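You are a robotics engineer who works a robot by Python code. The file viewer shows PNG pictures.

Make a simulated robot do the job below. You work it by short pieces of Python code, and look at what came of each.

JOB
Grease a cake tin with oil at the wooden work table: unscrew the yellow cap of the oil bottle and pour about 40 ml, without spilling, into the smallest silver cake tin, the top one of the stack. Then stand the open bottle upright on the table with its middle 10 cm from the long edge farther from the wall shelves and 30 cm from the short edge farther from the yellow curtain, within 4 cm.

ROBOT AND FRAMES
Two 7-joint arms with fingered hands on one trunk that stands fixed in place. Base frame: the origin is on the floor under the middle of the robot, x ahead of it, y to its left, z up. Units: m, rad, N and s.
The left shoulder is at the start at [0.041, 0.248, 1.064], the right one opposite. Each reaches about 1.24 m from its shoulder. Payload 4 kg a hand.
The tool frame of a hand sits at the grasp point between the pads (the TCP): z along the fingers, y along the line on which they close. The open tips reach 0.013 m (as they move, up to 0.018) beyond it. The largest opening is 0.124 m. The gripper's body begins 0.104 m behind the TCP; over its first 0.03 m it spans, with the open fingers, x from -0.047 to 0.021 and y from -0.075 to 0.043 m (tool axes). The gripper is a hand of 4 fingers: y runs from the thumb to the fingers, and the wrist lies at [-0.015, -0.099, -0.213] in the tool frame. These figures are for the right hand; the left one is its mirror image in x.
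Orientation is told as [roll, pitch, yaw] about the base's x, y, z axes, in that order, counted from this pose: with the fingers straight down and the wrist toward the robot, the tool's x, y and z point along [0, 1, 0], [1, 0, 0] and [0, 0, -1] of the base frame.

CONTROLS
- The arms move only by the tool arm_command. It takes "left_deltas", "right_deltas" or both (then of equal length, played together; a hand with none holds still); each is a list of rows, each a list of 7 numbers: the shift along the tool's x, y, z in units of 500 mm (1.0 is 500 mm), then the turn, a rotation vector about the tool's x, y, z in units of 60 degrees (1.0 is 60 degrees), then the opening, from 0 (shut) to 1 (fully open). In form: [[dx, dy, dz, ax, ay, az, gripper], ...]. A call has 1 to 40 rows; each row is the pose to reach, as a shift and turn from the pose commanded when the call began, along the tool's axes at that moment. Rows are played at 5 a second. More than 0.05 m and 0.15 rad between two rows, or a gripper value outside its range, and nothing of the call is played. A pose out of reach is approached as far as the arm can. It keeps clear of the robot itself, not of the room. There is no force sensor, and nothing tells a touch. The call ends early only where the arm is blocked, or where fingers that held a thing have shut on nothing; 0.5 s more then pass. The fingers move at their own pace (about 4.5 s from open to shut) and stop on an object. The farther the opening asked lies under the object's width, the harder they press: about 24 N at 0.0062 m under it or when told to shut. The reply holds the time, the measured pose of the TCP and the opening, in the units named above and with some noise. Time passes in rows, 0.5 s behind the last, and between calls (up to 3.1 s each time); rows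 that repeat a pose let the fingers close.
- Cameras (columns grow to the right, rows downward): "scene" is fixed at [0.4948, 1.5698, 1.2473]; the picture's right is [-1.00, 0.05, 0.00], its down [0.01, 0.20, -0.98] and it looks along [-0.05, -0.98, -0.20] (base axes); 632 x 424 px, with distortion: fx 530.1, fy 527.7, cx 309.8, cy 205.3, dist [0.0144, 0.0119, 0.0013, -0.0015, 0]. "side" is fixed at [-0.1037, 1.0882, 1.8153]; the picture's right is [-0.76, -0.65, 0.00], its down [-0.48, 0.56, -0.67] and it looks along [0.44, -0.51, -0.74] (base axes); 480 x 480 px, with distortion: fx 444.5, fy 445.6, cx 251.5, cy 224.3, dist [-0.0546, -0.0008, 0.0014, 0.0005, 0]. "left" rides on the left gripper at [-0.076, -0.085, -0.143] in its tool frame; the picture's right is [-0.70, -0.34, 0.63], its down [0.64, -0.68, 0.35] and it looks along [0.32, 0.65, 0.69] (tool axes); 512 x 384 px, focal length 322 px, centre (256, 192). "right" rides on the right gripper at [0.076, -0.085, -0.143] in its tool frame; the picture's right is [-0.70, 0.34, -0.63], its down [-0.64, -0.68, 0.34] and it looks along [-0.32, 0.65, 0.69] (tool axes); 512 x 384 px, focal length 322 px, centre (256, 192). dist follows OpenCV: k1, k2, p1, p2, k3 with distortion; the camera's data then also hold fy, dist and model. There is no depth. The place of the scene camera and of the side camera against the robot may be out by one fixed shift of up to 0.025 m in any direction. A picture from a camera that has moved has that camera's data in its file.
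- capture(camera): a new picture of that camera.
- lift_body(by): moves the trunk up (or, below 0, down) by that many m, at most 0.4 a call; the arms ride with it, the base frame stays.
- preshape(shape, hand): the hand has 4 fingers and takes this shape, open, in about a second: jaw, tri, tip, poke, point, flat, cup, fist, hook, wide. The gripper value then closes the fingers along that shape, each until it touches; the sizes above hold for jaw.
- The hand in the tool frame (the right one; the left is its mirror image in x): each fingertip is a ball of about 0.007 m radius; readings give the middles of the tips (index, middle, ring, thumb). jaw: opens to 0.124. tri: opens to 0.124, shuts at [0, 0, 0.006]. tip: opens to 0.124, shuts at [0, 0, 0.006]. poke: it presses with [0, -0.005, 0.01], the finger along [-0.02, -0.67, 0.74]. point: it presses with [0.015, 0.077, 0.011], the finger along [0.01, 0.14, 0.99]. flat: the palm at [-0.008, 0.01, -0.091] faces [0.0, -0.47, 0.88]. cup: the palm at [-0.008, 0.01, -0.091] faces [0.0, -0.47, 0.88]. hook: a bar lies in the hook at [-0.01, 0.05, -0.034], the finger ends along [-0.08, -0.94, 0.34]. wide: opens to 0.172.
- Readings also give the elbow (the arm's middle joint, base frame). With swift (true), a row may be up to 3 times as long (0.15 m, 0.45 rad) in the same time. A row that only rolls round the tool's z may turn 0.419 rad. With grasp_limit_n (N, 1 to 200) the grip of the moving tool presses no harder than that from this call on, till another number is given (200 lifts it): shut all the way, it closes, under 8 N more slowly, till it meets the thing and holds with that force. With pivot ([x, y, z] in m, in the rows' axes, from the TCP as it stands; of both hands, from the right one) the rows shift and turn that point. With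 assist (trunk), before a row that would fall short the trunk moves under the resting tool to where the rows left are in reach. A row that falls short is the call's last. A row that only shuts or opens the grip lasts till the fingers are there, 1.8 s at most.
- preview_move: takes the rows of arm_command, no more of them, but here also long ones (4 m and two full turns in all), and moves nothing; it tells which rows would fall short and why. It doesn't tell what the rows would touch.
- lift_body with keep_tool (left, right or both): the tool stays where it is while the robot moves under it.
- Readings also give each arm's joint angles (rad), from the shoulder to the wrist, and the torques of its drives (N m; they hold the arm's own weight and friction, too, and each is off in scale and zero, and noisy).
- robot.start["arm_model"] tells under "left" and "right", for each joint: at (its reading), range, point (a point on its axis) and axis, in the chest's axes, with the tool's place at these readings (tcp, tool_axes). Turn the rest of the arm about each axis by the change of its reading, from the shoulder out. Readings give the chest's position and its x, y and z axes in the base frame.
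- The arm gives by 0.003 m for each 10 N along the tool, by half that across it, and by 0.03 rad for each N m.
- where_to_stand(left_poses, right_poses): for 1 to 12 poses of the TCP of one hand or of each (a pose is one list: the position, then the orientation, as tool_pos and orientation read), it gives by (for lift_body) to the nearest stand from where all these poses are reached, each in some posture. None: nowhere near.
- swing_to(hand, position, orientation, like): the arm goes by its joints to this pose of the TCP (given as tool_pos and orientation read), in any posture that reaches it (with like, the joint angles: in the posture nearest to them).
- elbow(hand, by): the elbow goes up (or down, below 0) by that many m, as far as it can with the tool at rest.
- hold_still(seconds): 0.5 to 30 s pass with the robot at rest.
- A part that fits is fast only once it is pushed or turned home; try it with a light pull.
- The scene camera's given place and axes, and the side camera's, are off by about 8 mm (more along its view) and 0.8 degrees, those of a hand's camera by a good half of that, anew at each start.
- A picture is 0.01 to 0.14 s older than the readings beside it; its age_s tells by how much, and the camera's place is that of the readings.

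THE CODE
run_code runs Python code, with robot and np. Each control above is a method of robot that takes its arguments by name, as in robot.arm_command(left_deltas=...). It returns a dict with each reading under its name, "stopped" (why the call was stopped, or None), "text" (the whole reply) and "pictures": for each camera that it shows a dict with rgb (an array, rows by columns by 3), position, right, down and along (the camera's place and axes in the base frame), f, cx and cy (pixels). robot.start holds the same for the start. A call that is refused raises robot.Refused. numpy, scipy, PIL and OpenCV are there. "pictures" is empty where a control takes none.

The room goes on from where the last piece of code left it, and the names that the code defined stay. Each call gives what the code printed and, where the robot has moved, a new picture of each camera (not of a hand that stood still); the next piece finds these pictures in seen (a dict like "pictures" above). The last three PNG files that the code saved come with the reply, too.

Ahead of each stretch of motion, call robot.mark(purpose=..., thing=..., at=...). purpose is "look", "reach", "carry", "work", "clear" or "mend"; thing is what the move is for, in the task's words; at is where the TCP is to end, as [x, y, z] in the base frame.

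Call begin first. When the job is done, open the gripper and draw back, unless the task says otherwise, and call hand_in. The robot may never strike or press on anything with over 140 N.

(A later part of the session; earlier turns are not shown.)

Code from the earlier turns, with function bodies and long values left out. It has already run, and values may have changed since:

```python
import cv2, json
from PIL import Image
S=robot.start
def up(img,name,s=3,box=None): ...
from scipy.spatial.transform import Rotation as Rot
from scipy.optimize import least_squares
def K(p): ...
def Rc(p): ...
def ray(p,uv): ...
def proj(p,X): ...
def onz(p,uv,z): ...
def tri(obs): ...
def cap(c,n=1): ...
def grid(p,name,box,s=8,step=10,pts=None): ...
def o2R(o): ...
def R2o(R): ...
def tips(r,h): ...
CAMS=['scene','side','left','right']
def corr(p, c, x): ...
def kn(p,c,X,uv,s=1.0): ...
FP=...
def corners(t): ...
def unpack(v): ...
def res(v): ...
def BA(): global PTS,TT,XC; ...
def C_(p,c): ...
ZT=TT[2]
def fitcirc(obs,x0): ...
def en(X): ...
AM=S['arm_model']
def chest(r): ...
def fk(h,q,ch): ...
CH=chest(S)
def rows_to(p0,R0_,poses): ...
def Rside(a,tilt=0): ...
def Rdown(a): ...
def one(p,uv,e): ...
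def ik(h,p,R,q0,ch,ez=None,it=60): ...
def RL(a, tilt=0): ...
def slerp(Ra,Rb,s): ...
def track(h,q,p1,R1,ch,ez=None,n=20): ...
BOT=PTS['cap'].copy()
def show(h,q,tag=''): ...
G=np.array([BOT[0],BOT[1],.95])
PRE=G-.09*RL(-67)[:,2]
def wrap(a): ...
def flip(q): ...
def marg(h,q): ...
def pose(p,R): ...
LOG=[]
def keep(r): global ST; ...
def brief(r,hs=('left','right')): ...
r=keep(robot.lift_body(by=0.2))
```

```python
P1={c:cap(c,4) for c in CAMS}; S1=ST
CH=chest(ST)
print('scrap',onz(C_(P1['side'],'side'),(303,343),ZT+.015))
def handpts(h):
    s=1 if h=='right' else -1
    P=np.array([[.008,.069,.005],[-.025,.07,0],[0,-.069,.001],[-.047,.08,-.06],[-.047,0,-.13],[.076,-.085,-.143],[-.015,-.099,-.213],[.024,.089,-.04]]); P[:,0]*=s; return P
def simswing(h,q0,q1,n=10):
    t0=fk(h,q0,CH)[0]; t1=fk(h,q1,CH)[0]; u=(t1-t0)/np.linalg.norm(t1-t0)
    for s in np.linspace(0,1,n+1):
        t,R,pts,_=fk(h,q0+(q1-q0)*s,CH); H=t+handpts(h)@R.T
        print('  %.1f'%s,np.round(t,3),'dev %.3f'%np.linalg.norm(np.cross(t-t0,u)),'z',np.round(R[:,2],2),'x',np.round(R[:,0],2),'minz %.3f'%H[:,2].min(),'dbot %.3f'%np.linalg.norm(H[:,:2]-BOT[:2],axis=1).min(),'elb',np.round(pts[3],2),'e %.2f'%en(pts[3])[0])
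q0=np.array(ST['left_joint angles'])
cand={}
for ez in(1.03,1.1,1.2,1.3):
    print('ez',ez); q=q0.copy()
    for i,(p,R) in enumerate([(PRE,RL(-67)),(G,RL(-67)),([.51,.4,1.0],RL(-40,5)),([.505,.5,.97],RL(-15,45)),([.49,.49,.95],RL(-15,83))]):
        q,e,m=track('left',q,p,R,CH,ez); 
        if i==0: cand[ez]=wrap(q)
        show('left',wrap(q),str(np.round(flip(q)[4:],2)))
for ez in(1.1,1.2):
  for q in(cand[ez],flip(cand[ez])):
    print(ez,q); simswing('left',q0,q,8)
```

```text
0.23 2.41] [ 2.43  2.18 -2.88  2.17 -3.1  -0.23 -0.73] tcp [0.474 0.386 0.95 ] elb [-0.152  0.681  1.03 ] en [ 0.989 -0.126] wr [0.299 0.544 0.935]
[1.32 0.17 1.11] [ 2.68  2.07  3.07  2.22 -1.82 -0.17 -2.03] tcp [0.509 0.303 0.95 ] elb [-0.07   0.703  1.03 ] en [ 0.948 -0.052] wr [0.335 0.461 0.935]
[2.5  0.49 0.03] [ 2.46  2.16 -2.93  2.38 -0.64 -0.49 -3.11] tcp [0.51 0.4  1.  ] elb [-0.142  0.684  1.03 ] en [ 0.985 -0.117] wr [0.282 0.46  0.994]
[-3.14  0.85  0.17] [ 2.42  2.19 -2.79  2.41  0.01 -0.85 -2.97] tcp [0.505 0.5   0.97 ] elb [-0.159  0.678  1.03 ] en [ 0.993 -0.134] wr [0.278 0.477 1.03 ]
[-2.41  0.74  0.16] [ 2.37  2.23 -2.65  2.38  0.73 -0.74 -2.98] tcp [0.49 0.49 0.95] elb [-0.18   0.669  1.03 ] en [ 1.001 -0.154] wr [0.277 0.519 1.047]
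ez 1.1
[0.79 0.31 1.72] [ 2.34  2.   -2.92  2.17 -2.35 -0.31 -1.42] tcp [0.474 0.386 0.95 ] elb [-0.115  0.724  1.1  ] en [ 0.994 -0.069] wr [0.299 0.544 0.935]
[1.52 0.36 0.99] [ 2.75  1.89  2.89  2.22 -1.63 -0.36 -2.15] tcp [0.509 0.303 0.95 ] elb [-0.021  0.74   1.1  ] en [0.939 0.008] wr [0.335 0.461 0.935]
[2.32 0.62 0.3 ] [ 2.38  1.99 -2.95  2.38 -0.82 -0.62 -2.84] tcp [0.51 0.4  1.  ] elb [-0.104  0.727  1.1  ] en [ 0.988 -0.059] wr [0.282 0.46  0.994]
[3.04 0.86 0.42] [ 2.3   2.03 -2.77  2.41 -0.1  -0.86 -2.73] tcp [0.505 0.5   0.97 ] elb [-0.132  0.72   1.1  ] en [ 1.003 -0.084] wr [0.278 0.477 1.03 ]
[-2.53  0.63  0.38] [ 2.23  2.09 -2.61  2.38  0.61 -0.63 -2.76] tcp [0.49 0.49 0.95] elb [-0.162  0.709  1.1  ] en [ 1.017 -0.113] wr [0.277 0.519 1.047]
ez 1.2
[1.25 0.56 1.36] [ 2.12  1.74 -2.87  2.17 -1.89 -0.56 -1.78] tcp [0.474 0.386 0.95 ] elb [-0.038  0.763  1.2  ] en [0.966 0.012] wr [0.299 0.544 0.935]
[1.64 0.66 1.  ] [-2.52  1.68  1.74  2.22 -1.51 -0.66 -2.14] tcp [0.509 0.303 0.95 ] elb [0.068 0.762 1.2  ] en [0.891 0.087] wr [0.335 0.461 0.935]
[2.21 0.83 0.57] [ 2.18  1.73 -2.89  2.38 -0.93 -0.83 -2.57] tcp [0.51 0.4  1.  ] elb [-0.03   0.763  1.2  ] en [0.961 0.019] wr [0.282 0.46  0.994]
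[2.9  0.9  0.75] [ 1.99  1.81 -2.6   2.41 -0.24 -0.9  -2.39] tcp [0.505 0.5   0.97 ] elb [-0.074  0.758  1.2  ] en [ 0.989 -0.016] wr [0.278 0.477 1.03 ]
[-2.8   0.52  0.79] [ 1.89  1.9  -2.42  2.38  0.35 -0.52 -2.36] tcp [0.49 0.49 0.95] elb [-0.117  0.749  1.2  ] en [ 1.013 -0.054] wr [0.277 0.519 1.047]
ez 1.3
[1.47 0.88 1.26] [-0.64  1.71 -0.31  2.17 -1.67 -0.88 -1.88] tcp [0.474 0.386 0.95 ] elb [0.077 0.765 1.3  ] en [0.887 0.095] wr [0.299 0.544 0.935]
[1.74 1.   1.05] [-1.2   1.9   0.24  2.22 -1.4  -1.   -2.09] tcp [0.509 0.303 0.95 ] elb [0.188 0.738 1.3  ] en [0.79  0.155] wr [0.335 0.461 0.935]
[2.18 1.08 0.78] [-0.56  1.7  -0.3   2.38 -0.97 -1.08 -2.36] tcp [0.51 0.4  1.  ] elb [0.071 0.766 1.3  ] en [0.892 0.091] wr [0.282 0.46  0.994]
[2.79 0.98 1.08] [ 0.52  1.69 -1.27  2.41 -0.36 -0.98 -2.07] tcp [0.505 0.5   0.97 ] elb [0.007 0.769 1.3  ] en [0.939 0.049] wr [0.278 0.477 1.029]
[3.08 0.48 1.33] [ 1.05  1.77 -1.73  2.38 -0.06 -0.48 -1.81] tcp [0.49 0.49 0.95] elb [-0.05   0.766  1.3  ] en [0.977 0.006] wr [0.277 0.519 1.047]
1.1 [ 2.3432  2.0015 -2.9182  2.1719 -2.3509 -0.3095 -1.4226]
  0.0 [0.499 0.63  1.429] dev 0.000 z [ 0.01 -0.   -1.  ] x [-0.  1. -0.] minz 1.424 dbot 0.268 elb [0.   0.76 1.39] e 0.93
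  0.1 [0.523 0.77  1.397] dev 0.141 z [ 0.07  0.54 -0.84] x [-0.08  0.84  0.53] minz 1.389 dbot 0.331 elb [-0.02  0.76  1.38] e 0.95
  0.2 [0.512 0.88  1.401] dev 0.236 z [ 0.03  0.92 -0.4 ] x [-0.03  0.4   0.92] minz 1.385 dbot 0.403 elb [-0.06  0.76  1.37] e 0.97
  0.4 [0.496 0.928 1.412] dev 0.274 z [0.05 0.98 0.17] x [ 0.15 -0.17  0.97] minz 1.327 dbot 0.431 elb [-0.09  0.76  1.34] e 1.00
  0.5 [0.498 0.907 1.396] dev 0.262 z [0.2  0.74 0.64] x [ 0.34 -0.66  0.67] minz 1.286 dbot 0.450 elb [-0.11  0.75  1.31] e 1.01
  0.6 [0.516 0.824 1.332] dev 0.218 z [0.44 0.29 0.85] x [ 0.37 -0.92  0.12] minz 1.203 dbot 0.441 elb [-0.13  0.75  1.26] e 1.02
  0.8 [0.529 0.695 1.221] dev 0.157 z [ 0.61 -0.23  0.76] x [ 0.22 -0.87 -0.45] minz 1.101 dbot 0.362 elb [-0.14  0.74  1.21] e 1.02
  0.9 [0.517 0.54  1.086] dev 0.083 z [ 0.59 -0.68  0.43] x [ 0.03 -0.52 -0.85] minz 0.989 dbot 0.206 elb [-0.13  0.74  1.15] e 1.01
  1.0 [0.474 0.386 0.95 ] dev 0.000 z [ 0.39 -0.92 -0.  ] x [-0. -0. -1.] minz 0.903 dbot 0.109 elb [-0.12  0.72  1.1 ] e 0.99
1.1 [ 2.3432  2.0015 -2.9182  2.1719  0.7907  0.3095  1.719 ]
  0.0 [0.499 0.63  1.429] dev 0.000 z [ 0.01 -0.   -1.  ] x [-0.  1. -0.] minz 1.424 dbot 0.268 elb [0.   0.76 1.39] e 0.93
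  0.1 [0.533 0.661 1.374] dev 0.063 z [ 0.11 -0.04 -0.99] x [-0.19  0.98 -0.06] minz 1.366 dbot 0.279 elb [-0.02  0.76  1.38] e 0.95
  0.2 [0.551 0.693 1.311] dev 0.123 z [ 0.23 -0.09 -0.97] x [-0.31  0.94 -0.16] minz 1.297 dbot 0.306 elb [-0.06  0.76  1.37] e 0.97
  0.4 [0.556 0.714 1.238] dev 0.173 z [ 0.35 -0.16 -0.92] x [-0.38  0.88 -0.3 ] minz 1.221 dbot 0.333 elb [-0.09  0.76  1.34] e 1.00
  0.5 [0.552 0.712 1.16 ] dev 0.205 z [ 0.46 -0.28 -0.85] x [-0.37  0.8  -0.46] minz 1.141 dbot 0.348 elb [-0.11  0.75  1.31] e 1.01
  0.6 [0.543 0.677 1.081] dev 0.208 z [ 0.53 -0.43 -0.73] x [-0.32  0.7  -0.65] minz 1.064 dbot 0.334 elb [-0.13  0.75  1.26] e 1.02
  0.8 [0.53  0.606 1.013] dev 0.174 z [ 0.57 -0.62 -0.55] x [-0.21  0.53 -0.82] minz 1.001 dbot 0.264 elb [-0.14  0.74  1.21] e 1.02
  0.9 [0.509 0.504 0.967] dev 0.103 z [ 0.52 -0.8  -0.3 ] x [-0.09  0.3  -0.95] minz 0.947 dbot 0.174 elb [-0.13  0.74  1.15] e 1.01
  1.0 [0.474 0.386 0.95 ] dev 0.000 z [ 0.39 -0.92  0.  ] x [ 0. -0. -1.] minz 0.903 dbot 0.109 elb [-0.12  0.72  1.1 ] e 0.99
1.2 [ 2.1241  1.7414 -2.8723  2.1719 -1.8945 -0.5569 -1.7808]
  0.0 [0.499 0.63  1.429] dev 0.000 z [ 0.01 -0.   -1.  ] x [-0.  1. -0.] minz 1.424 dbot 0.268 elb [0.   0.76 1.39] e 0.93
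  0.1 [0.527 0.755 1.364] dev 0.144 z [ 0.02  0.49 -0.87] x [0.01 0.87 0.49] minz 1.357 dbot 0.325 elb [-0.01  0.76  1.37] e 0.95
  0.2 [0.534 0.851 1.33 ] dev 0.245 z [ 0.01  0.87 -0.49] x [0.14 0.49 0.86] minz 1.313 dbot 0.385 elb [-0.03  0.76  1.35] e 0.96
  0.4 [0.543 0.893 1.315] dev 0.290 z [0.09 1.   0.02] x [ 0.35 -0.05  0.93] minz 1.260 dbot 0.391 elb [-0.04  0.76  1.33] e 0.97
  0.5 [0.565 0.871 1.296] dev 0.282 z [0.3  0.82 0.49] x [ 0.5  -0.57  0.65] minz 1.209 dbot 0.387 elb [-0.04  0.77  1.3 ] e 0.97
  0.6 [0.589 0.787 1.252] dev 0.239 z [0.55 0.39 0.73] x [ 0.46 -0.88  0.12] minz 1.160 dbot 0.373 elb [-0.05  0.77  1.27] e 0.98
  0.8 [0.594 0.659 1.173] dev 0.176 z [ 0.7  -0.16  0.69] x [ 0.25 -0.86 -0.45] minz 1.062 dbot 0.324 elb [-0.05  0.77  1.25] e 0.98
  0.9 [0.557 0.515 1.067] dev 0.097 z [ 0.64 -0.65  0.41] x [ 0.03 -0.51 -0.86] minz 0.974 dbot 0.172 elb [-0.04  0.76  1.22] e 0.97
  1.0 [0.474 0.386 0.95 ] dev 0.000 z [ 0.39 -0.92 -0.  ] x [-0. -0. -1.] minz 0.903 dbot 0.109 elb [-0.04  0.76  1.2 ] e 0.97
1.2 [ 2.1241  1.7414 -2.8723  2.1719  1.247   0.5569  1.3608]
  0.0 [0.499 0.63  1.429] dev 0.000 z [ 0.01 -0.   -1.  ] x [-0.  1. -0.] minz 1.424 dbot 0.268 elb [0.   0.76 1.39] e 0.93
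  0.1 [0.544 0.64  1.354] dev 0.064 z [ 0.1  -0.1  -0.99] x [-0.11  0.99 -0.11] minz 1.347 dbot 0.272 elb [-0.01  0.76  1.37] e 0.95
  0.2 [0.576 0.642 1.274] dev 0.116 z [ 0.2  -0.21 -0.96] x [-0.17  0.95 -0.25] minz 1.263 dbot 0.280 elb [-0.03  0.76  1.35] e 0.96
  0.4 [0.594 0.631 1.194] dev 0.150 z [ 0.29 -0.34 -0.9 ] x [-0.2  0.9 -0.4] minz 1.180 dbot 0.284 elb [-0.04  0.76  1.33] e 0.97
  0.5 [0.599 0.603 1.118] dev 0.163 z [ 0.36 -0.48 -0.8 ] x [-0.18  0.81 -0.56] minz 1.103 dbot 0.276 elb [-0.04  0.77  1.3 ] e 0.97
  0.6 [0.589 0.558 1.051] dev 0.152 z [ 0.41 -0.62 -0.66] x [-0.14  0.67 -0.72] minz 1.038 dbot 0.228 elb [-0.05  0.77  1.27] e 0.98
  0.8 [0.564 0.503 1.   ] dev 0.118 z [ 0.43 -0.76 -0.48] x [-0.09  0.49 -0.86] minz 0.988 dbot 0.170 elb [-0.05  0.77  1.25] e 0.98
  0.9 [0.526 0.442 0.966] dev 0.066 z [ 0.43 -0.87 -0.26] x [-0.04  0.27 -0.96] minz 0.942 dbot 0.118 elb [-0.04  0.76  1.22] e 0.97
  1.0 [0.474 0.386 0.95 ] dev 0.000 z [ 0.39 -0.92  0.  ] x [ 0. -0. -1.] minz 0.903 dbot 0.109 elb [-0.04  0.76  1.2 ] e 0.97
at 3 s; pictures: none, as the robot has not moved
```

```python
def tabclear(pts):
    # clearance of forearm (r .055 at the elbow, .047 at the wrist) from the table slab
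    best=9
    for s in np.linspace(0,1,30):
        e,n,z=en(pts[3]+(pts[5]-pts[3])*s)
        d=np.linalg.norm([max(0,-e,e-TT[4]),max(0,-.012-n,n-TT[5]),max(0,z-ZT)])-(.06-.012*s)
        best=min(best,d)
    return best
G=np.array([BOT[0],BOT[1],.955]); PRE=G-.09*RL(-67)[:,2]
TIN=np.array([.5461,.687,.849])
def pourpose(a,tilt=83,z=.955):
    R=RL(a); d=R[:,1]; p=TIN-.195*d; p[2]=z; return p,RL(a,tilt)
cand={}
for ez in(.8,.85,.9,.95,1.0):
    print('ez',ez)
    for i,(p,R) in enumerate([(PRE,RL(-67)),(G,RL(-67)),([.47,.42,1.0],RL(-58,8)),pourpose(-50,45,.98),pourpose(-50),pourpose(-35),pourpose(-20)]):
        q,e,m=ik('left',p,R,[-.5,.8,.4,2.2,1.5,-.6,1.2],CH,ez); q=wrap(q)
        if q[5]>0:q=flip(q)
        if i==0: cand[ez]=q
        show('left',q,'%.4f clr %.3f'%(e,tabclear(fk('left',q,CH)[2])))
simswing('left',q0,cand[.9],10)
```

```text
ez 0.8
0.0000 clr 0.013 [-0.37  0.28  0.53  2.18  1.68 -0.85  0.5 ] tcp [0.474 0.386 0.955] elb [-0.141  0.411  0.8  ] en [ 0.791 -0.31 ] wr [0.299 0.544 0.94 ]
0.0000 clr 0.019 [-0.35  0.33  0.32  2.23  1.49 -0.66  0.62] tcp [0.509 0.303 0.955] elb [-0.124  0.425  0.8  ] en [ 0.789 -0.287] wr [0.335 0.461 0.94 ]
0.0000 clr 0.054 [-0.37  0.27  0.62  2.29  1.43 -0.85  0.89] tcp [0.47 0.42 1.  ] elb [-0.144  0.409  0.8  ] en [ 0.791 -0.313] wr [0.272 0.548 0.999]
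0.0000 clr 0.060 [-0.33  0.27  0.97  2.2   1.41 -1.39  1.46] tcp [0.397 0.562 0.98 ] elb [-0.133  0.419  0.8  ] en [ 0.791 -0.298] wr [0.198 0.673 1.039]
0.0000 clr 0.035 [-0.23  0.34  0.95  2.11  1.45 -1.82  2.01] tcp [0.397 0.562 0.955] elb [-0.082  0.451  0.8  ] en [ 0.777 -0.239] wr [0.239 0.708 1.051]
0.0000 clr 0.060 [-0.31  0.31  0.84  2.26  1.27 -1.55  2.25] tcp [0.434 0.527 0.955] elb [-0.116  0.431  0.8  ] en [ 0.788 -0.278] wr [0.244 0.628 1.052]
0.0000 clr 0.073 [-0.33  0.31  0.67  2.35  0.97 -1.34  2.56] tcp [0.479 0.504 0.955] elb [-0.121  0.428  0.8  ] en [ 0.789 -0.284] wr [0.27  0.551 1.052]
ez 0.85
0.0000 clr 0.025 [-0.47  0.47  0.44  2.18  1.82 -0.63  0.44] tcp [0.474 0.386 0.955] elb [-0.171  0.496  0.85 ] en [ 0.872 -0.271] wr [0.299 0.544 0.94 ]
0.0000 clr 0.027 [-0.41  0.53  0.22  2.23  1.57 -0.43  0.63] tcp [0.509 0.303 0.955] elb [-0.135  0.519  0.85 ] en [ 0.863 -0.229] wr [0.335 0.461 0.94 ]
0.0000 clr 0.065 [-0.49  0.44  0.55  2.29  1.48 -0.64  0.93] tcp [0.47 0.42 1.  ] elb [-0.182  0.487  0.85 ] en [ 0.874 -0.284] wr [0.272 0.548 0.999]
0.0000 clr 0.081 [-0.5   0.39  0.9   2.2   1.49 -1.18  1.48] tcp [0.397 0.562 0.98 ] elb [-0.197  0.474  0.85 ] en [ 0.875 -0.305] wr [0.198 0.673 1.039]
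0.0000 clr 0.062 [-0.41  0.47  0.88  2.11  1.56 -1.59  2.03] tcp [0.397 0.562 0.955] elb [-0.151  0.51   0.85 ] en [ 0.867 -0.246] wr [0.239 0.708 1.051]
0.0000 clr 0.080 [-0.46  0.44  0.78  2.26  1.34 -1.34  2.3 ] tcp [0.434 0.527 0.955] elb [-0.172  0.495  0.85 ] en [ 0.872 -0.272] wr [0.244 0.628 1.052]
0.0000 clr 0.087 [-0.45  0.46  0.62  2.35  1.   -1.17  2.68] tcp [0.479 0.504 0.955] elb [-0.164  0.501  0.85 ] en [ 0.871 -0.263] wr [0.27  0.551 1.052]
ez 0.9
0.0000 clr 0.040 [-0.55  0.62  0.38  2.18  2.   -0.46  0.32] tcp [0.474 0.386 0.955] elb [-0.18   0.561  0.9  ] en [ 0.924 -0.231] wr [0.299 0.544 0.94 ]
0.0000 clr 0.040 [-0.44  0.7   0.14  2.23  1.68 -0.25  0.6 ] tcp [0.509 0.303 0.955] elb [-0.128  0.587  0.9  ] en [ 0.906 -0.176] wr [0.335 0.461 0.94 ]
0.0000 clr 0.079 [-0.58  0.58  0.51  2.29  1.52 -0.47  0.95] tcp [0.47 0.42 1.  ] elb [-0.199  0.548  0.9  ] en [ 0.929 -0.253] wr [0.272 0.548 0.999]
0.0000 clr 0.101 [-0.63  0.49  0.87  2.2   1.56 -1.02  1.49] tcp [0.397 0.562 0.98 ] elb [-0.236  0.518  0.9  ] en [ 0.934 -0.301] wr [0.198 0.673 1.039]
0.0000 clr 0.087 [-0.55  0.57  0.85  2.11  1.64 -1.42  2.02] tcp [0.397 0.562 0.955] elb [-0.191  0.554  0.9  ] en [ 0.927 -0.244] wr [0.239 0.708 1.051]
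0.0000 clr 0.100 [-0.58  0.56  0.75  2.26  1.4  -1.18  2.34] tcp [0.434 0.527 0.955] elb [-0.205  0.544  0.9  ] en [ 0.93  -0.261] wr [0.244 0.628 1.052]
0.0000 clr 0.103 [-0.56  0.59  0.59  2.35  1.01 -1.03  2.78] tcp [0.479 0.504 0.955] elb [-0.187  0.556  0.9  ] en [ 0.926 -0.239] wr [0.27  0.551 1.052]
ez 0.95
0.0000 clr 0.057 [-0.62  0.76  0.33  2.18  2.27 -0.33  0.1 ] tcp [0.474 0.386 0.955] elb [-0.177  0.614  0.95 ] en [ 0.959 -0.191] wr [0.299 0.544 0.94 ]
0.0000 clr 0.057 [-0.47  0.85  0.07  2.23  1.98 -0.1   0.36] tcp [0.509 0.303 0.955] elb [-0.112  0.64   0.95 ] en [ 0.932 -0.127] wr [0.335 0.461 0.94 ]
0.0000 clr 0.095 [-0.67  0.7   0.48  2.29  1.57 -0.32  0.96] tcp [0.47 0.42 1.  ] elb [-0.204  0.598  0.95 ] en [ 0.968 -0.222] wr [0.272 0.548 0.999]
0.0000 clr 0.120 [-0.75  0.58  0.85  2.2   1.62 -0.87  1.49] tcp [0.397 0.562 0.98 ] elb [-0.26   0.556  0.95 ] en [ 0.978 -0.291] wr [0.198 0.673 1.039]
0.0000 clr 0.112 [-0.67  0.66  0.83  2.11  1.71 -1.28  2.  ] tcp [0.397 0.562 0.955] elb [-0.217  0.59   0.95 ] en [ 0.971 -0.236] wr [0.239 0.708 1.051]
0.0000 clr 0.121 [-0.69  0.65  0.74  2.26  1.44 -1.04  2.36] tcp [0.434 0.527 0.955] elb [-0.224  0.585  0.95 ] en [ 0.973 -0.246] wr [0.244 0.628 1.052]
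0.0000 clr 0.121 [-0.65  0.71  0.58  2.35  1.   -0.9   2.88] tcp [0.479 0.504 0.955] elb [-0.198  0.602  0.95 ] en [ 0.966 -0.215] wr [0.27  0.551 1.052]
ez 1.0
0.0000 clr 0.058 [-0.68  0.88  0.29  2.18  2.75 -0.24 -0.33] tcp [0.474 0.386 0.955] elb [-0.164  0.658  1.   ] en [ 0.982 -0.151] wr [0.299 0.544 0.94 ]
0.0000 clr 0.058 [-0.47  0.99 -0.01  2.23 -2.11 -0.08 -1.78] tcp [0.509 0.303 0.955] elb [-0.088  0.683  1.   ] en [ 0.946 -0.08 ] wr [0.335 0.461 0.94 ]
0.0000 clr 0.113 [-0.75  0.82  0.47  2.29  1.64 -0.17  0.94] tcp [0.47 0.42 1.  ] elb [-0.2   0.64  1.  ] en [ 0.995 -0.189] wr [0.272 0.548 0.999]
0.0000 clr 0.139 [-0.87  0.66  0.84  2.2   1.69 -0.74  1.47] tcp [0.397 0.562 0.98 ] elb [-0.275  0.59   1.   ] en [ 1.012 -0.277] wr [0.198 0.673 1.039]
0.0000 clr 0.138 [-0.79  0.75  0.83  2.11  1.79 -1.15  1.98] tcp [0.397 0.562 0.955] elb [-0.232  0.622  1.   ] en [ 1.004 -0.225] wr [0.239 0.708 1.051]
0.0000 clr 0.142 [-0.8   0.75  0.74  2.26  1.48 -0.9   2.38] tcp [0.434 0.527 0.955] elb [-0.234  0.62   1.   ] en [ 1.005 -0.228] wr [0.244 0.628 1.052]
0.0000 clr 0.142 [-0.75  0.81  0.58  2.35  0.98 -0.79  2.98] tcp [0.479 0.504 0.955] elb [-0.2   0.64  1.  ] en [ 0.995 -0.189] wr [0.27  0.551 1.052]
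  0.0 [0.499 0.63  1.429] dev 0.000 z [ 0.01 -0.   -1.  ] x [-0.  1. -0.] minz 1.424 dbot 0.268 elb [0.   0.76 1.39] e 0.93
  0.1 [0.536 0.596 1.354] dev 0.041 z [ 0.   -0.14 -0.99] x [ 0.09  0.99 -0.14] minz 1.352 dbot 0.254 elb [0.03 0.77 1.33] e 0.92
  0.2 [0.56  0.559 1.284] dev 0.068 z [-0.   -0.29 -0.96] x [ 0.15  0.94 -0.29] minz 1.279 dbot 0.242 elb [0.05 0.77 1.27] e 0.91
  0.3 [0.572 0.521 1.22 ] dev 0.084 z [-0.01 -0.45 -0.9 ] x [ 0.19  0.88 -0.44] minz 1.214 dbot 0.229 elb [0.05 0.76 1.21] e 0.90
  0.4 [0.574 0.485 1.163] dev 0.089 z [-0.01 -0.59 -0.81] x [ 0.2   0.79 -0.58] minz 1.154 dbot 0.192 elb [0.05 0.75 1.15] e 0.90
  0.5 [0.568 0.452 1.114] dev 0.087 z [-0.   -0.72 -0.69] x [ 0.19  0.68 -0.71] minz 1.103 dbot 0.157 elb [0.03 0.74 1.09] e 0.90
  0.6 [0.556 0.424 1.072] dev 0.079 z [ 0.03 -0.83 -0.56] x [ 0.17  0.55 -0.82] minz 1.061 dbot 0.127 elb [0.   0.71 1.03] e 0.90
  0.7 [0.541 0.404 1.037] dev 0.067 z [ 0.08 -0.91 -0.41] x [ 0.13  0.42 -0.9 ] minz 1.025 dbot 0.104 elb [-0.03  0.68  0.99] e 0.91
  0.8 [0.522 0.39  1.007] dev 0.050 z [ 0.16 -0.95 -0.26] x [ 0.08  0.28 -0.96] minz 0.987 dbot 0.094 elb [-0.08  0.65  0.95] e 0.91
  0.9 [0.5   0.384 0.98 ] dev 0.028 z [ 0.27 -0.96 -0.12] x [ 0.04  0.14 -0.99] minz 0.946 dbot 0.098 elb [-0.13  0.61  0.92] e 0.92
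  1.0 [0.474 0.386 0.955] dev 0.000 z [ 0.39 -0.92 -0.  ] x [-0. -0. -1.] minz 0.908 dbot 0.109 elb [-0.18  0.56  0.9 ] e 0.92
at 3 s; pictures: none, as the robot has not moved
```

```python
PRE=G-.105*RL(-67)[:,2]
q,e,m=ik('left',PRE,RL(-67),cand[.9],CH,.89); print(q)
robot.mark(purpose='reach',thing='oil bottle',at=[float(x) for x in G])
r=keep(robot.swing_to(hand='left',position=[float(x) for x in PRE],orientation=[float(x) for x in R2o(RL(-67))],like=[float(x) for x in q])); brief(r)
print(PRE,R2o(RL(-67)))
P2={c:cap(c,6) for c in ['scene','side','left']}; S2=ST
up(P2['left']['rgb'],'a.png',2.5)
```

```text
[-0.5471  0.5776  0.4223  2.1684  1.988  -0.5239  0.3287]
t 8.0 stopped None chest [-0.0263, 0.0037, 1.2707]
left [0.4682, 0.3994, 0.9549] [-1.567, 0.0, 0.398] w 0.1237 elb [-0.1781, 0.6514, 1.0019] [ 0.987 -0.166] 
   q [-0.705, 0.864, 0.339, 2.18, 2.672, -0.272, -0.25] tau [1.54, 16.62, 15.04, 9.62, -0.3, -0.3, -0.93]
right [0.6218, 0.1223, 1.4181] [-0.001, 0.0, 0.0] w 0.1238 elb [0.4597, -0.3612, 1.521] [-0.18  -0.431] 
   q [2.084, 0.288, -1.431, 1.7, -1.695, 1.684, -1.745] tau [46.22, 3.47, 12.36, -6.06, -0.93, 0.29, -0.25]
[0.4681 0.4001 0.955 ] [-1.5708  0.      0.4014]
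at 8 s; pictures: scene, left, side, a.png
```

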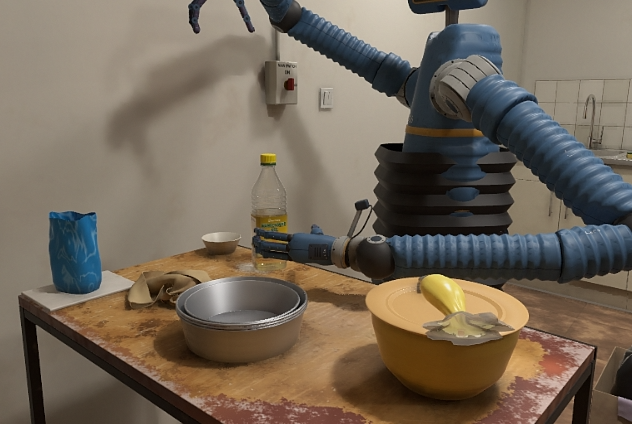

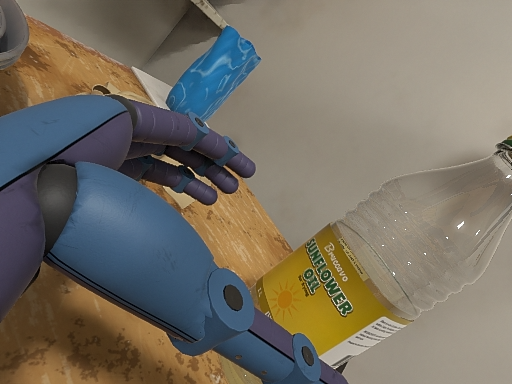

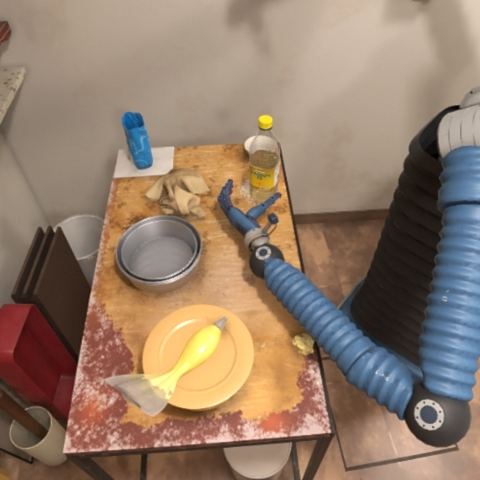

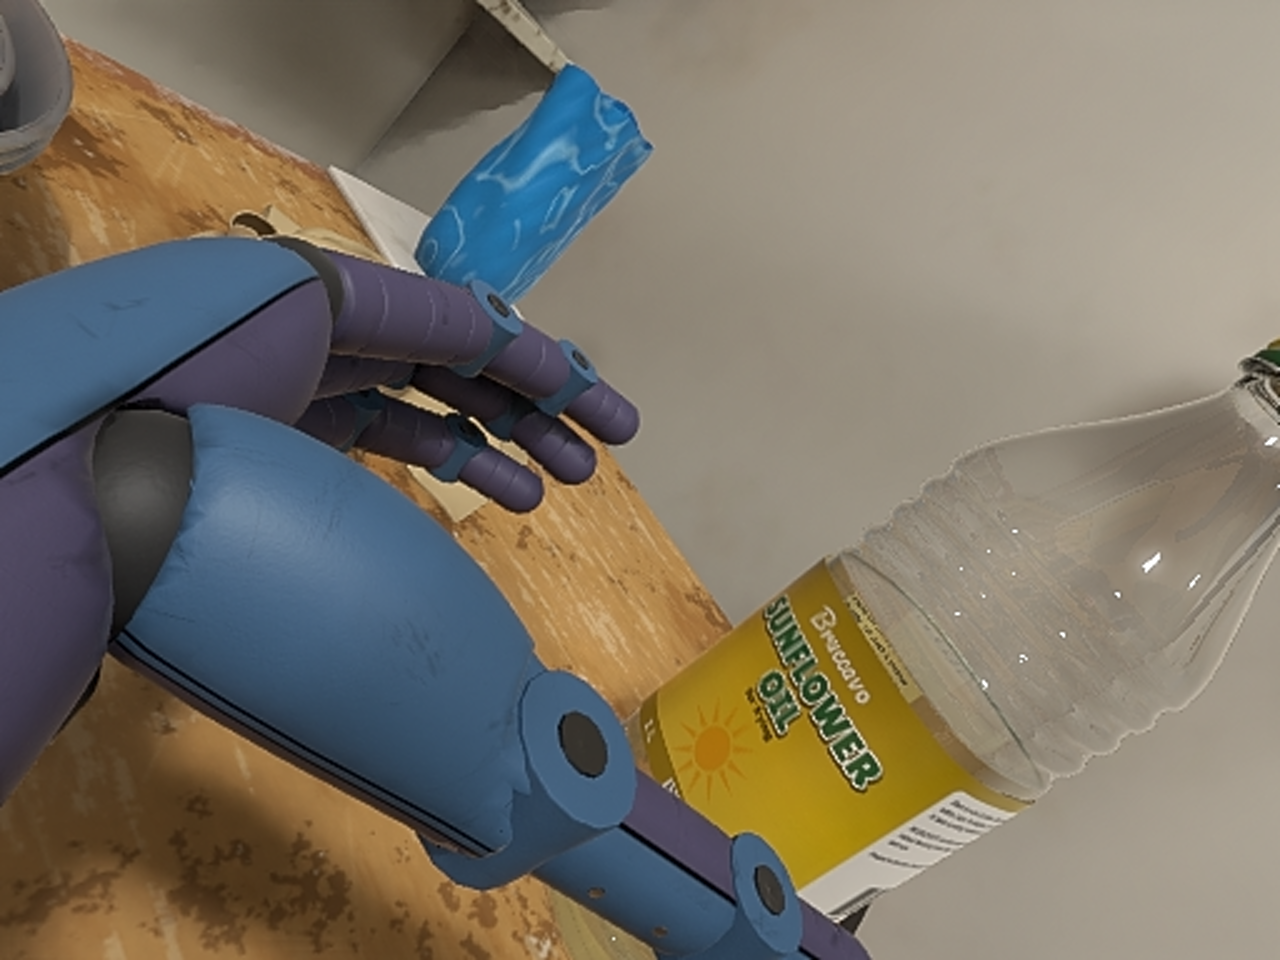

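```python
def plane_view(p,O,U,V,ur,vr,res=.00025,name=None,step=.01,pts=None,gain=None):
    # picture resampled on the plane O+u*U+v*V (v up)
    us=np.arange(ur[0],ur[1],res); vs=np.arange(vr[1],vr[0],-res)
    uu,vv=np.meshgrid(us,vs); X=np.array(O)+uu[...,None]*np.array(U)+vv[...,None]*np.array(V)
    m=fproj(p,X.reshape(-1,3)).reshape(len(vs),len(us),2).astype(np.float32)
    im=cv2.remap(p['rgb'],m[...,0],m[...,1],cv2.INTER_CUBIC)
    if gain: im=np.clip((im.astype(float)-gain[0])*gain[1]+128,0,255).astype(np.uint8)
    if step:
        for u in np.arange(np.ceil(ur[0]/step)*step,ur[1],step):
            x=int(round((u-ur[0])/res)); cv2.putText(im,'%d'%round(u*1000),(x-10,12),0,.38,(255,0,0),1)
            for v in np.arange(np.ceil(vr[0]/step)*step,vr[1],step): cv2.circle(im,(x,int(round((vr[1]-v)/res))),1,(255,0,0),-1)
        for v in np.arange(np.ceil(vr[0]/step)*step,vr[1],step): cv2.putText(im,'%d'%round(v*1000),(2,int(round((vr[1]-v)/res))+4),0,.38,(255,0,0),1)
    if pts is not None:
        for u,v in to_plane(p,O,U,V,pts): cv2.circle(im,(int(round((u-ur[0])/res)),int(round((vr[1]-v)/res))),1,(0,255,255),-1)
    if name: Image.fromarray(im).save(name)
    return im
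def to_plane(p,O,U,V,X):
    o=np.array(p['position']); n=np.cross(U,V); d=np.atleast_2d(X)-o; Y=o+d*(((np.array(O)-o)@n)/(d@n))[:,None]-np.array(O)
    return np.c_[Y@np.array(U),Y@np.array(V)]
def fproj(p,X):
    Y=(np.atleast_2d(X)-np.array(p['position']))@Rc(p).T; x=Y[:,0]/Y[:,2]; y=Y[:,1]/Y[:,2]
    if p.get('dist') is not None:
        k1,k2,p1,p2,k3=p['dist']; r2=x*x+y*y; f=1+k1*r2+k2*r2**2+k3*r2**3
        x,y=x*f+2*p1*x*y+p2*(r2+2*x*x),y*f+p1*(r2+2*y*y)+2*p2*x*y
    return np.c_[p['f']*x+p['cx'],p.get('fy',p['f'])*y+p['cy']]
def facing(p,O):
    d=np.array(O)-p['position']; d[2]=0; d/=np.linalg.norm(d); return np.array([d[1],-d[0],0])
ZU=np.array([0,0,1.])
B0=np.array([BOT[0],BOT[1],ZT])
pL=C_(P2['left'],'left')
plane_view(pL,B0,facing(pL,B0),ZU,(-.07,.07),(.02,.29),.00022,'a.png')
plane_view(pL,B0,facing(pL,B0),ZU,(-.06,.06),(.105,.175),.0001,'b.png')
T2=tips(S2,'left')
a=grid(P2['side'],'c.png',(205,135,300,235),10,pts=proj(C_(P2['side'],'side'),T2))
print(proj(pL,[PTS['b1'],PTS['b3']]))
```

```text
[[129.3573  66.8612]
 [183.4124  94.2921]]
at 8 s; pictures: a.png, b.png, c.png
```

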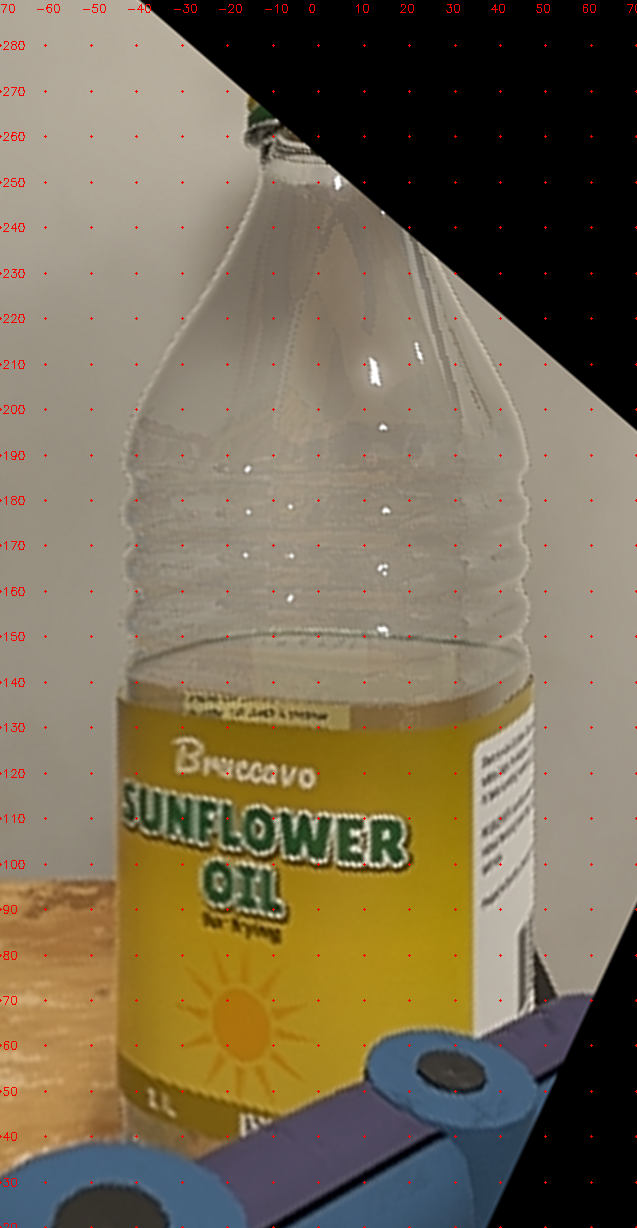

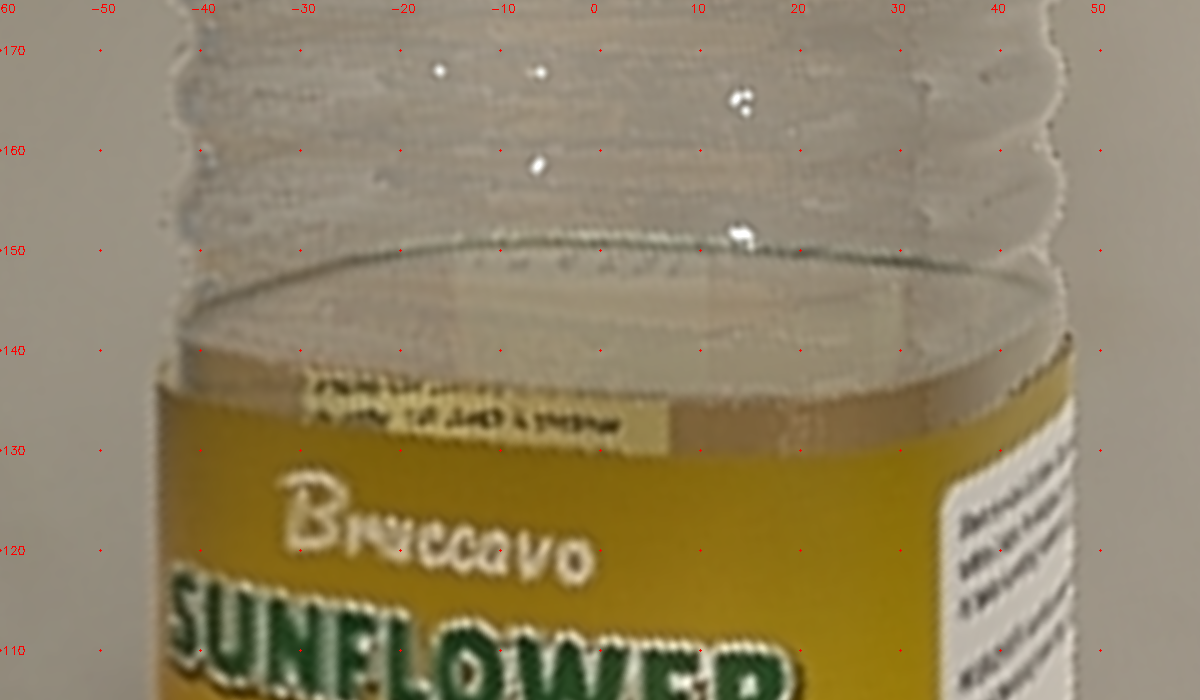

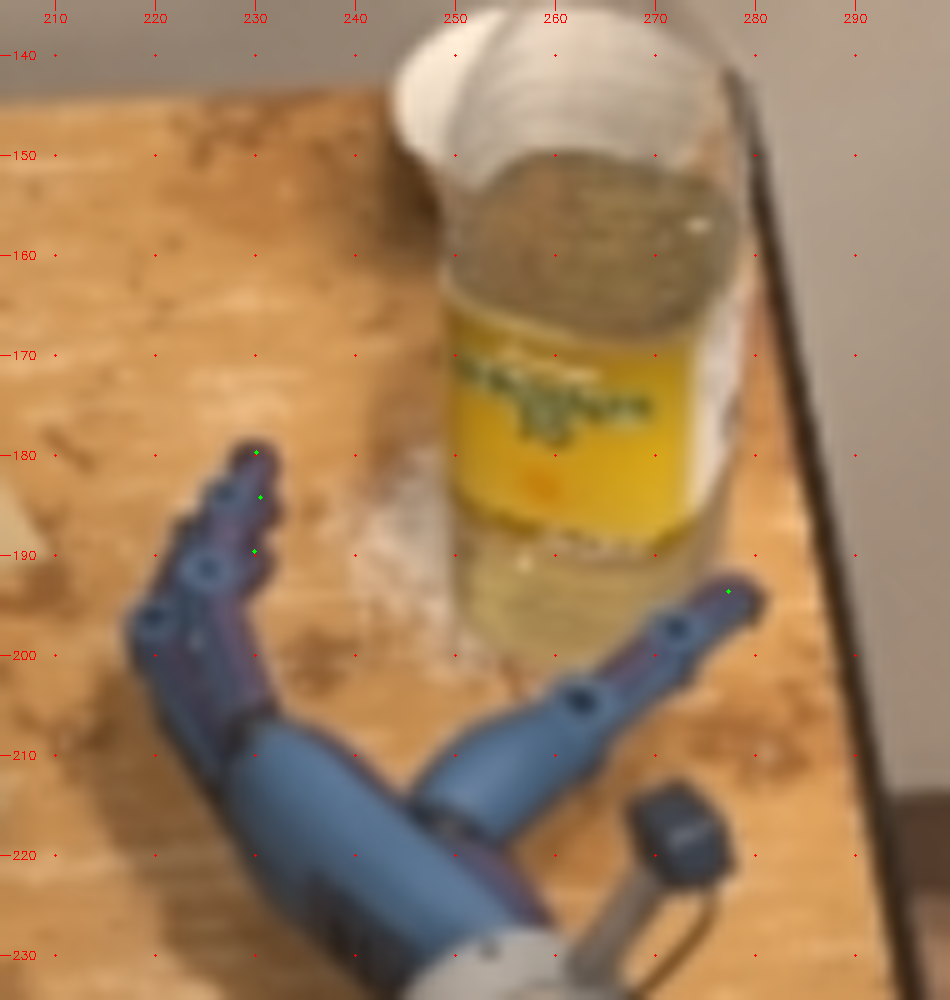

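```python
for i,uv in enumerate([(229.8,181),(230,185.3),(229.3,190.8),(278.5,194.7)]): kn(P2['side'],'side',T2[i],uv,1)
FP['b1'].append((P2['left'],'left',(131.6,66.4)))
U2=facing(pL,B0)
def pl2px(p,O,U,V,uv): return fproj(p,np.array(O)+np.array(uv)[:,:1]/1000*U+np.array(uv)[:,1:]/1000*V)
oilL=pl2px(pL,B0,U2,ZU,[(-42,142.5),(-40,144.5),(-30,148),(-20,150),(-10,150.7),(0,150.8),(10,150.5),(20,149.7),(30,148.8),(40,147.5),(45.5,145.5),(-40,141),(-30,138.3),(-10,136),(7,135),(20,135.2),(30,136.5),(40,140),(44,142.5)])
labL=pl2px(pL,B0,U2,ZU,[(-44.3,137),(-40,135),(-30,133),(-10,130.5),(7,129.5),(20,129.3),(30,130.5),(40,135),(47.2,141)])
FP['b1'].append((P1['left'],'left',(366.8,157.5))); FP['b2'].append((P1['left'],'left',(457.5,98.7))); FP['b2'].append((P1['right'],'right',(57.5,156)))
BA()
def sup(v,n=720):
    cx,cy,z,a,b,ex,th=v; t=np.linspace(0,2*np.pi,n); r=(np.abs(np.cos(t)/a)**ex+np.abs(np.sin(t)/b)**ex)**(-1/ex)
    return np.c_[cx+r*np.cos(t+th),cy+r*np.sin(t+th),z+0*t]
def curve_res(c,uvs):
    r=[]
    for uv in uvs:
        i=np.argmin(np.linalg.norm(c[:-1]-uv,axis=1)); t=c[i+1]-c[i]; t/=np.linalg.norm(t); d=uv-c[i]; r.append(t[0]*d[1]-t[1]*d[0])
    return r
oilS=np.array([(249.5,160),(252,155),(256,151),(260,149.5),(268,150.6),(275,153),(278.3,157.5),(277,162.5),(273,167),(269,168),(260,166.3),(252,163.7)])
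oilC=np.array([(270,207.7),(258,208.5),(280,207.7),(286,210),(251.2,211)])
def f(v):
    c=sup([v[0],v[1],v[2],v[3],v[3],v[4],v[5]]); l=sup([v[0],v[1],v[6],v[7],v[7],v[4],v[5]])
    return np.array(curve_res(fproj(C_(P2['left'],'left'),c),oilL)+curve_res(fproj(C_(P2['side'],'side'),c),oilS)+curve_res(fproj(C_(P2['scene'],'scene'),c),oilC)+curve_res(fproj(C_(P2['left'],'left'),l),labL))
s=least_squares(f,[.509,.3035,.977,.037,3.5,np.radians(16),.972,.038],x_scale=[.01,.01,.01,.01,1,.1,.01,.01],diff_step=1e-4); print(s.x,np.degrees(s.x[5]),np.round(s.fun,1))
from scipy.special import gamma
ex=s.x[4]; print('area cm2',4*s.x[3]**2*gamma(1+1/ex)**2/gamma(1+2/ex)*1e4)
SE=s.x
```

```text
cost 22.359267126383582 75
[ 0.4 -0.5  0.4  1.  -0.5  0.7  0.9 -0.2 -0.2 -0.7 -0.2  1.2 -1.1  0.2  1.9  0.7  2.6 -0.4  0.1  0.4  0.3 -0.3  1.  -1.6 -0.3 -0.9 -0.  -0.3  0.1 -0.6 -0.3  0.2  0.
  0.1  0.3  0.2  0.2  0.1  1.  -0.3  0.8  0.5  0.   0.4  0.2  0.4  0.1 -0.2 -0.6 -0.6  0.1  0.2  0.8  0.4  0.7  0.4 -0.  -0.4  0.   0.1  0.4  0.4 -0.6  0.7 -0.4  0.7
 -0.5 -0.8 -0.4  0.2  0.2 -0.1 -0.2  0.2 -0.2  0.5 -0.1  0.6  0.6 -0.3  0.1 -1.3 -1.1  0.5  0.5 -0.2  0.6  0.8 -0.2 -0.8 -0.4 -0.9 -1.1  0.5  0.1 -0.2 -0.2  0.3  0.4
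  0.2  0.2 -0.2 -0.5  0.2  0.5 -1.1 -0.2  0.  -0.5  0.2 -0.2 -0.8  0.1 -0.2 -0.8 -0.3 -0.4 -0.4  0.   0.7  0.3 -0.6 -0.5]
{'scene': array([ 0.0037, -0.0054,  0.0042,  0.0063, -0.0029,  0.0073]), 'side': array([ 0.0092, -0.0024, -0.0023, -0.0041, -0.001 ,  0.0116]), 'left': array([-0.0063,  0.0013,  0.011 ,  0.0023,  0.0085, -0.0022]), 'right': array([ 0.0008,  0.0025,  0.0015, -0.0009,  0.0032, -0.0085]), 'shift': array([-0.004 , -0.0112, -0.0005])}
[0.6368 0.0724 0.8377 2.3553 0.9615 0.5529] {'A': array([0.6368, 0.0724, 0.8377]), 'B': array([-0.0424,  0.7529,  0.8377]), 'C': array([0.349 , 1.1435, 0.8377]), 'D': array([1.0282, 0.463 , 0.8377])}
{'cap': array([0.5093, 0.3045, 1.1158]), 'b1': array([0.9231, 0.5608, 0.8435]), 'b2': array([0.8873, 0.3287, 0.8442]), 'b3': array([1.0225, 0.4615, 0.8427]), 'bag': array([0.3245, 1.0036, 0.9959])}
sd (array([0.0021, 0.0018, 0.0017, 0.0027, 0.0034, 0.0022]), {'cap': array([0.0017, 0.0033, 0.0019]), 'b1': array([0.0021, 0.0013, 0.0017]), 'b2': array([0.0023, 0.0017, 0.0021]), 'b3': array([0.0034, 0.004 , 0.0027]), 'bag': array([0.0019, 0.0023, 0.0019])})
[0.5085 0.3011 0.9784 0.0393 3.0505 0.2789 0.9744 0.0413] 15.982212574879481 [ 0.   0.2  0.5  0.  -0.6 -0.7 -0.4 -0.4 -0.4  0.   0.9 -0.5 -0.  -0.3 -0.6 -0.5 -0.1  0.6  0.4  0.4  0.2 -0.2 -0.3 -0.6 -0.8 -1.4 -0.4 -0.3 -0.5 -0.7 -0.1 -0.4 -0.4
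  0.   0.7  0.6  0.4  0.2  0.1 -0.1 -0.6  0.   0.4 -0.3 -0.2]
area cm2 54.76499717760086
at 8 s; pictures: none, as the robot has not moved
```

```python
ZT=TT[2]; CN=corners(TT); E=np.array([np.cos(TT[3]),np.sin(TT[3]),0]); N=np.array([np.sin(TT[3]),-np.cos(TT[3]),0])
CH=chest(ST)
BOT=np.array([.5087,.3025,1.1155])
G=np.array([BOT[0],BOT[1],.955])+.004*RL(-67)[:,2]
CMD={'left':(PRE.copy(),RL(-67),1.0),'right':(np.array(ST['right_tool_pos']),o2R(ST['right_orientation']),1.0)}
def prev(h,poses):
    r=robot.preview_move(**{h+'_deltas':rows_to(CMD[h][0],CMD[h][1],poses)}); print(r['text']); return r
for a in(-50,-35,-20):
    prev('left',[(G,RL(-67),1),(G+[0,0,.03],RL(-67),1),([.47,.42,1.0],RL(-58,8),1),(*pourpose(a,45,.98),1),(*pourpose(a),1)])
q=np.array(ST['left_joint angles'])
for s_ in np.linspace(0,1,6)[1:]:
    q,e,m=track('left',q,PRE+(G-PRE)*s_,RL(-67),CH); show('left',q)
```

```text
every row is in reach
left fingertips at the last pose, as now bent (base frame): [[0.412, 0.568, 0.887], [0.4, 0.558, 0.885], [0.384, 0.551, 0.882], [0.391, 0.556, 1.023]]
every row is in reach
left fingertips at the last pose, as now bent (base frame): [[0.448, 0.538, 0.887], [0.438, 0.524, 0.885], [0.424, 0.513, 0.882], [0.43, 0.52, 1.023]]
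every row is in reach
left fingertips at the last pose, as now bent (base frame): [[0.49, 0.517, 0.887], [0.484, 0.502, 0.885], [0.474, 0.488, 0.882], [0.477, 0.496, 1.023]]
 [-0.65  0.87  0.27  2.18  2.67 -0.23 -0.25] tcp [0.477 0.38  0.955] elb [-0.163  0.652  0.992] en [ 0.975 -0.157] wr [0.302 0.537 0.94 ]
 [-0.61  0.88  0.21  2.19  2.66 -0.18 -0.25] tcp [0.485 0.36  0.955] elb [-0.149  0.654  0.987] en [ 0.967 -0.145] wr [0.31  0.517 0.94 ]
 [-0.56  0.89  0.15  2.2   2.65 -0.13 -0.26] tcp [0.493 0.339 0.955] elb [-0.134  0.656  0.981] en [ 0.957 -0.133] wr [0.319 0.497 0.94 ]
 [-0.51  0.9   0.09  2.21  2.64 -0.09 -0.26] tcp [0.502 0.319 0.955] elb [-0.117  0.657  0.976] en [ 0.947 -0.121] wr [0.327 0.477 0.94 ]
 [-0.46  0.91  0.02  2.22  2.63 -0.04 -0.26] tcp [0.51  0.299 0.955] elb [-0.1    0.658  0.97 ] en [ 0.935 -0.108] wr [0.336 0.456 0.94 ]
at 8 s; pictures: scene, side
```

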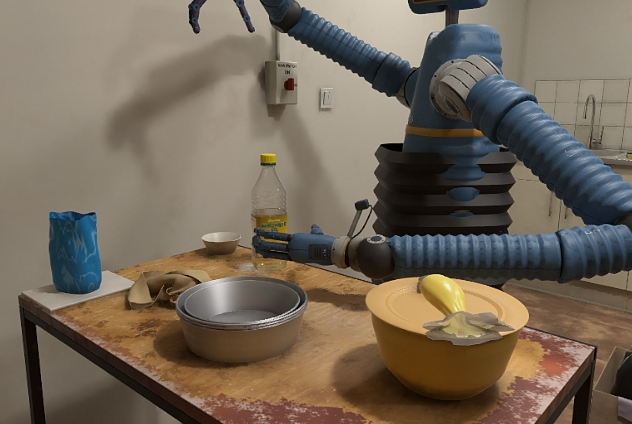

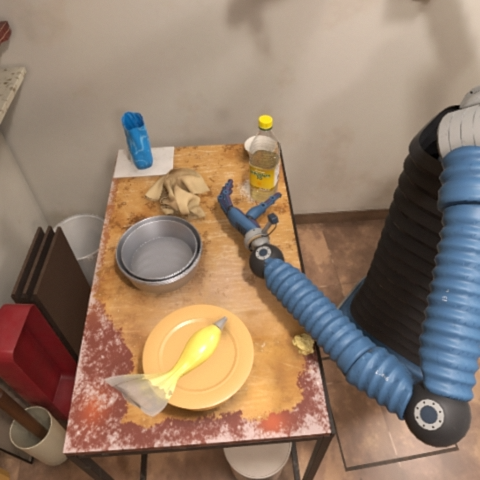

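```python
def ease(n): t=np.arange(1,n+1)/n; return t*t*(3-2*t)
def line(a,b,n,g=None):
    out=[]
    for i,s in enumerate(ease(n)):
        out.append((np.array(a[0])+(np.array(b[0])-np.array(a[0]))*s,slerp(a[1],b[1],s),a[2]+(b[2]-a[2])*s if g is None else g[i]))
    return out
def move(left=None,right=None,**kw):
    for h,P in(('left',left),('right',right)):
        if P is not None: kw[h+'_deltas']=rows_to(CMD[h][0],CMD[h][1],P)
    r=keep(robot.arm_command(**kw))
    for h,P in(('left',left),('right',right)):
        if P is not None:
            CMD[h]=(np.array(P[-1][0]),P[-1][1],P[-1][2])
            print(h,'pos err mm',np.round((np.array(r[h+'_tool_pos'])-CMD[h][0])*1000,1),'rot err deg',np.round(np.degrees(Rot.from_matrix(o2R(r[h+'_orientation'])@CMD[h][1].T).as_rotvec()),2))
    if r['stopped']: print('STOPPED',r['text'])
    return r
rows=line(CMD['left'],(G,RL(-67),1),9,g=[1,1,1,1,1,.97,.93,.89,.85])+[(G,RL(-67),0)]*2
r=move(left=rows); print(r['text'])
P3={c:cap(c,6) for c in ['scene','side','left']}; S3=ST
up(P3['left']['rgb'],'a.png',2.5)
grid(P3['side'],'b.png',(220,105,310,215),9)
```

```text
left pos err mm [1.3 0.4 1.4] rot err deg [ 0.03  0.2  -0.14]
time_s: 12.0
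left_tool_pos: [0.5116, 0.2992, 0.9564]
left_orientation: [-1.569, 0.003, 0.399]
left_gripper_width: 0.0849
left_shape: jaw
left_fingertips: [[-0.0081, 0.0472, 0.005], [0.0087, 0.047, 0.0052], [0.0266, 0.0476, -0.0001], [0.0006, -0.0461, 0.0081]]
left_joint angles: [-0.466, 0.913, 0.031, 2.241, 2.358, -0.028, 0.01]
left_joint torques: [8.61, 17.79, 13.86, 9.71, -0.59, 0.29, -0.9]
left_elbow: [-0.1001, 0.6617, 0.9722]
right_tool_pos: [0.6216, 0.1222, 1.4182]
right_orientation: [-0.001, 0.0, 0.0]
right_gripper_width: 0.1238
right_shape: jaw
right_fingertips: [[0.0078, 0.0688, 0.0049], [-0.0088, 0.0692, 0.0058], [-0.0261, 0.0694, 0.0001], [-0.0004, -0.069, 0.0003]]
right_joint angles: [2.084, 0.286, -1.429, 1.698, -1.695, 1.686, -1.745]
right_joint torques: [46.82, 2.88, 11.52, -6.61, -0.99, 0.35, -0.19]
right_elbow: [0.4597, -0.3612, 1.521]
left joints allow a turn about the tool's z of: [3.491, -0.698]
trunk travel left (down, up): [-0.427, 0.051]
chest position: [-0.025, 0.0041, 1.2676]
chest axes: [[1.0, 0.0, -0.0098], [0.0, 1.0, -0.0031], [0.0098, 0.0031, 0.9999]]
at 12 s; pictures: scene, left, side, a.png, b.png
```

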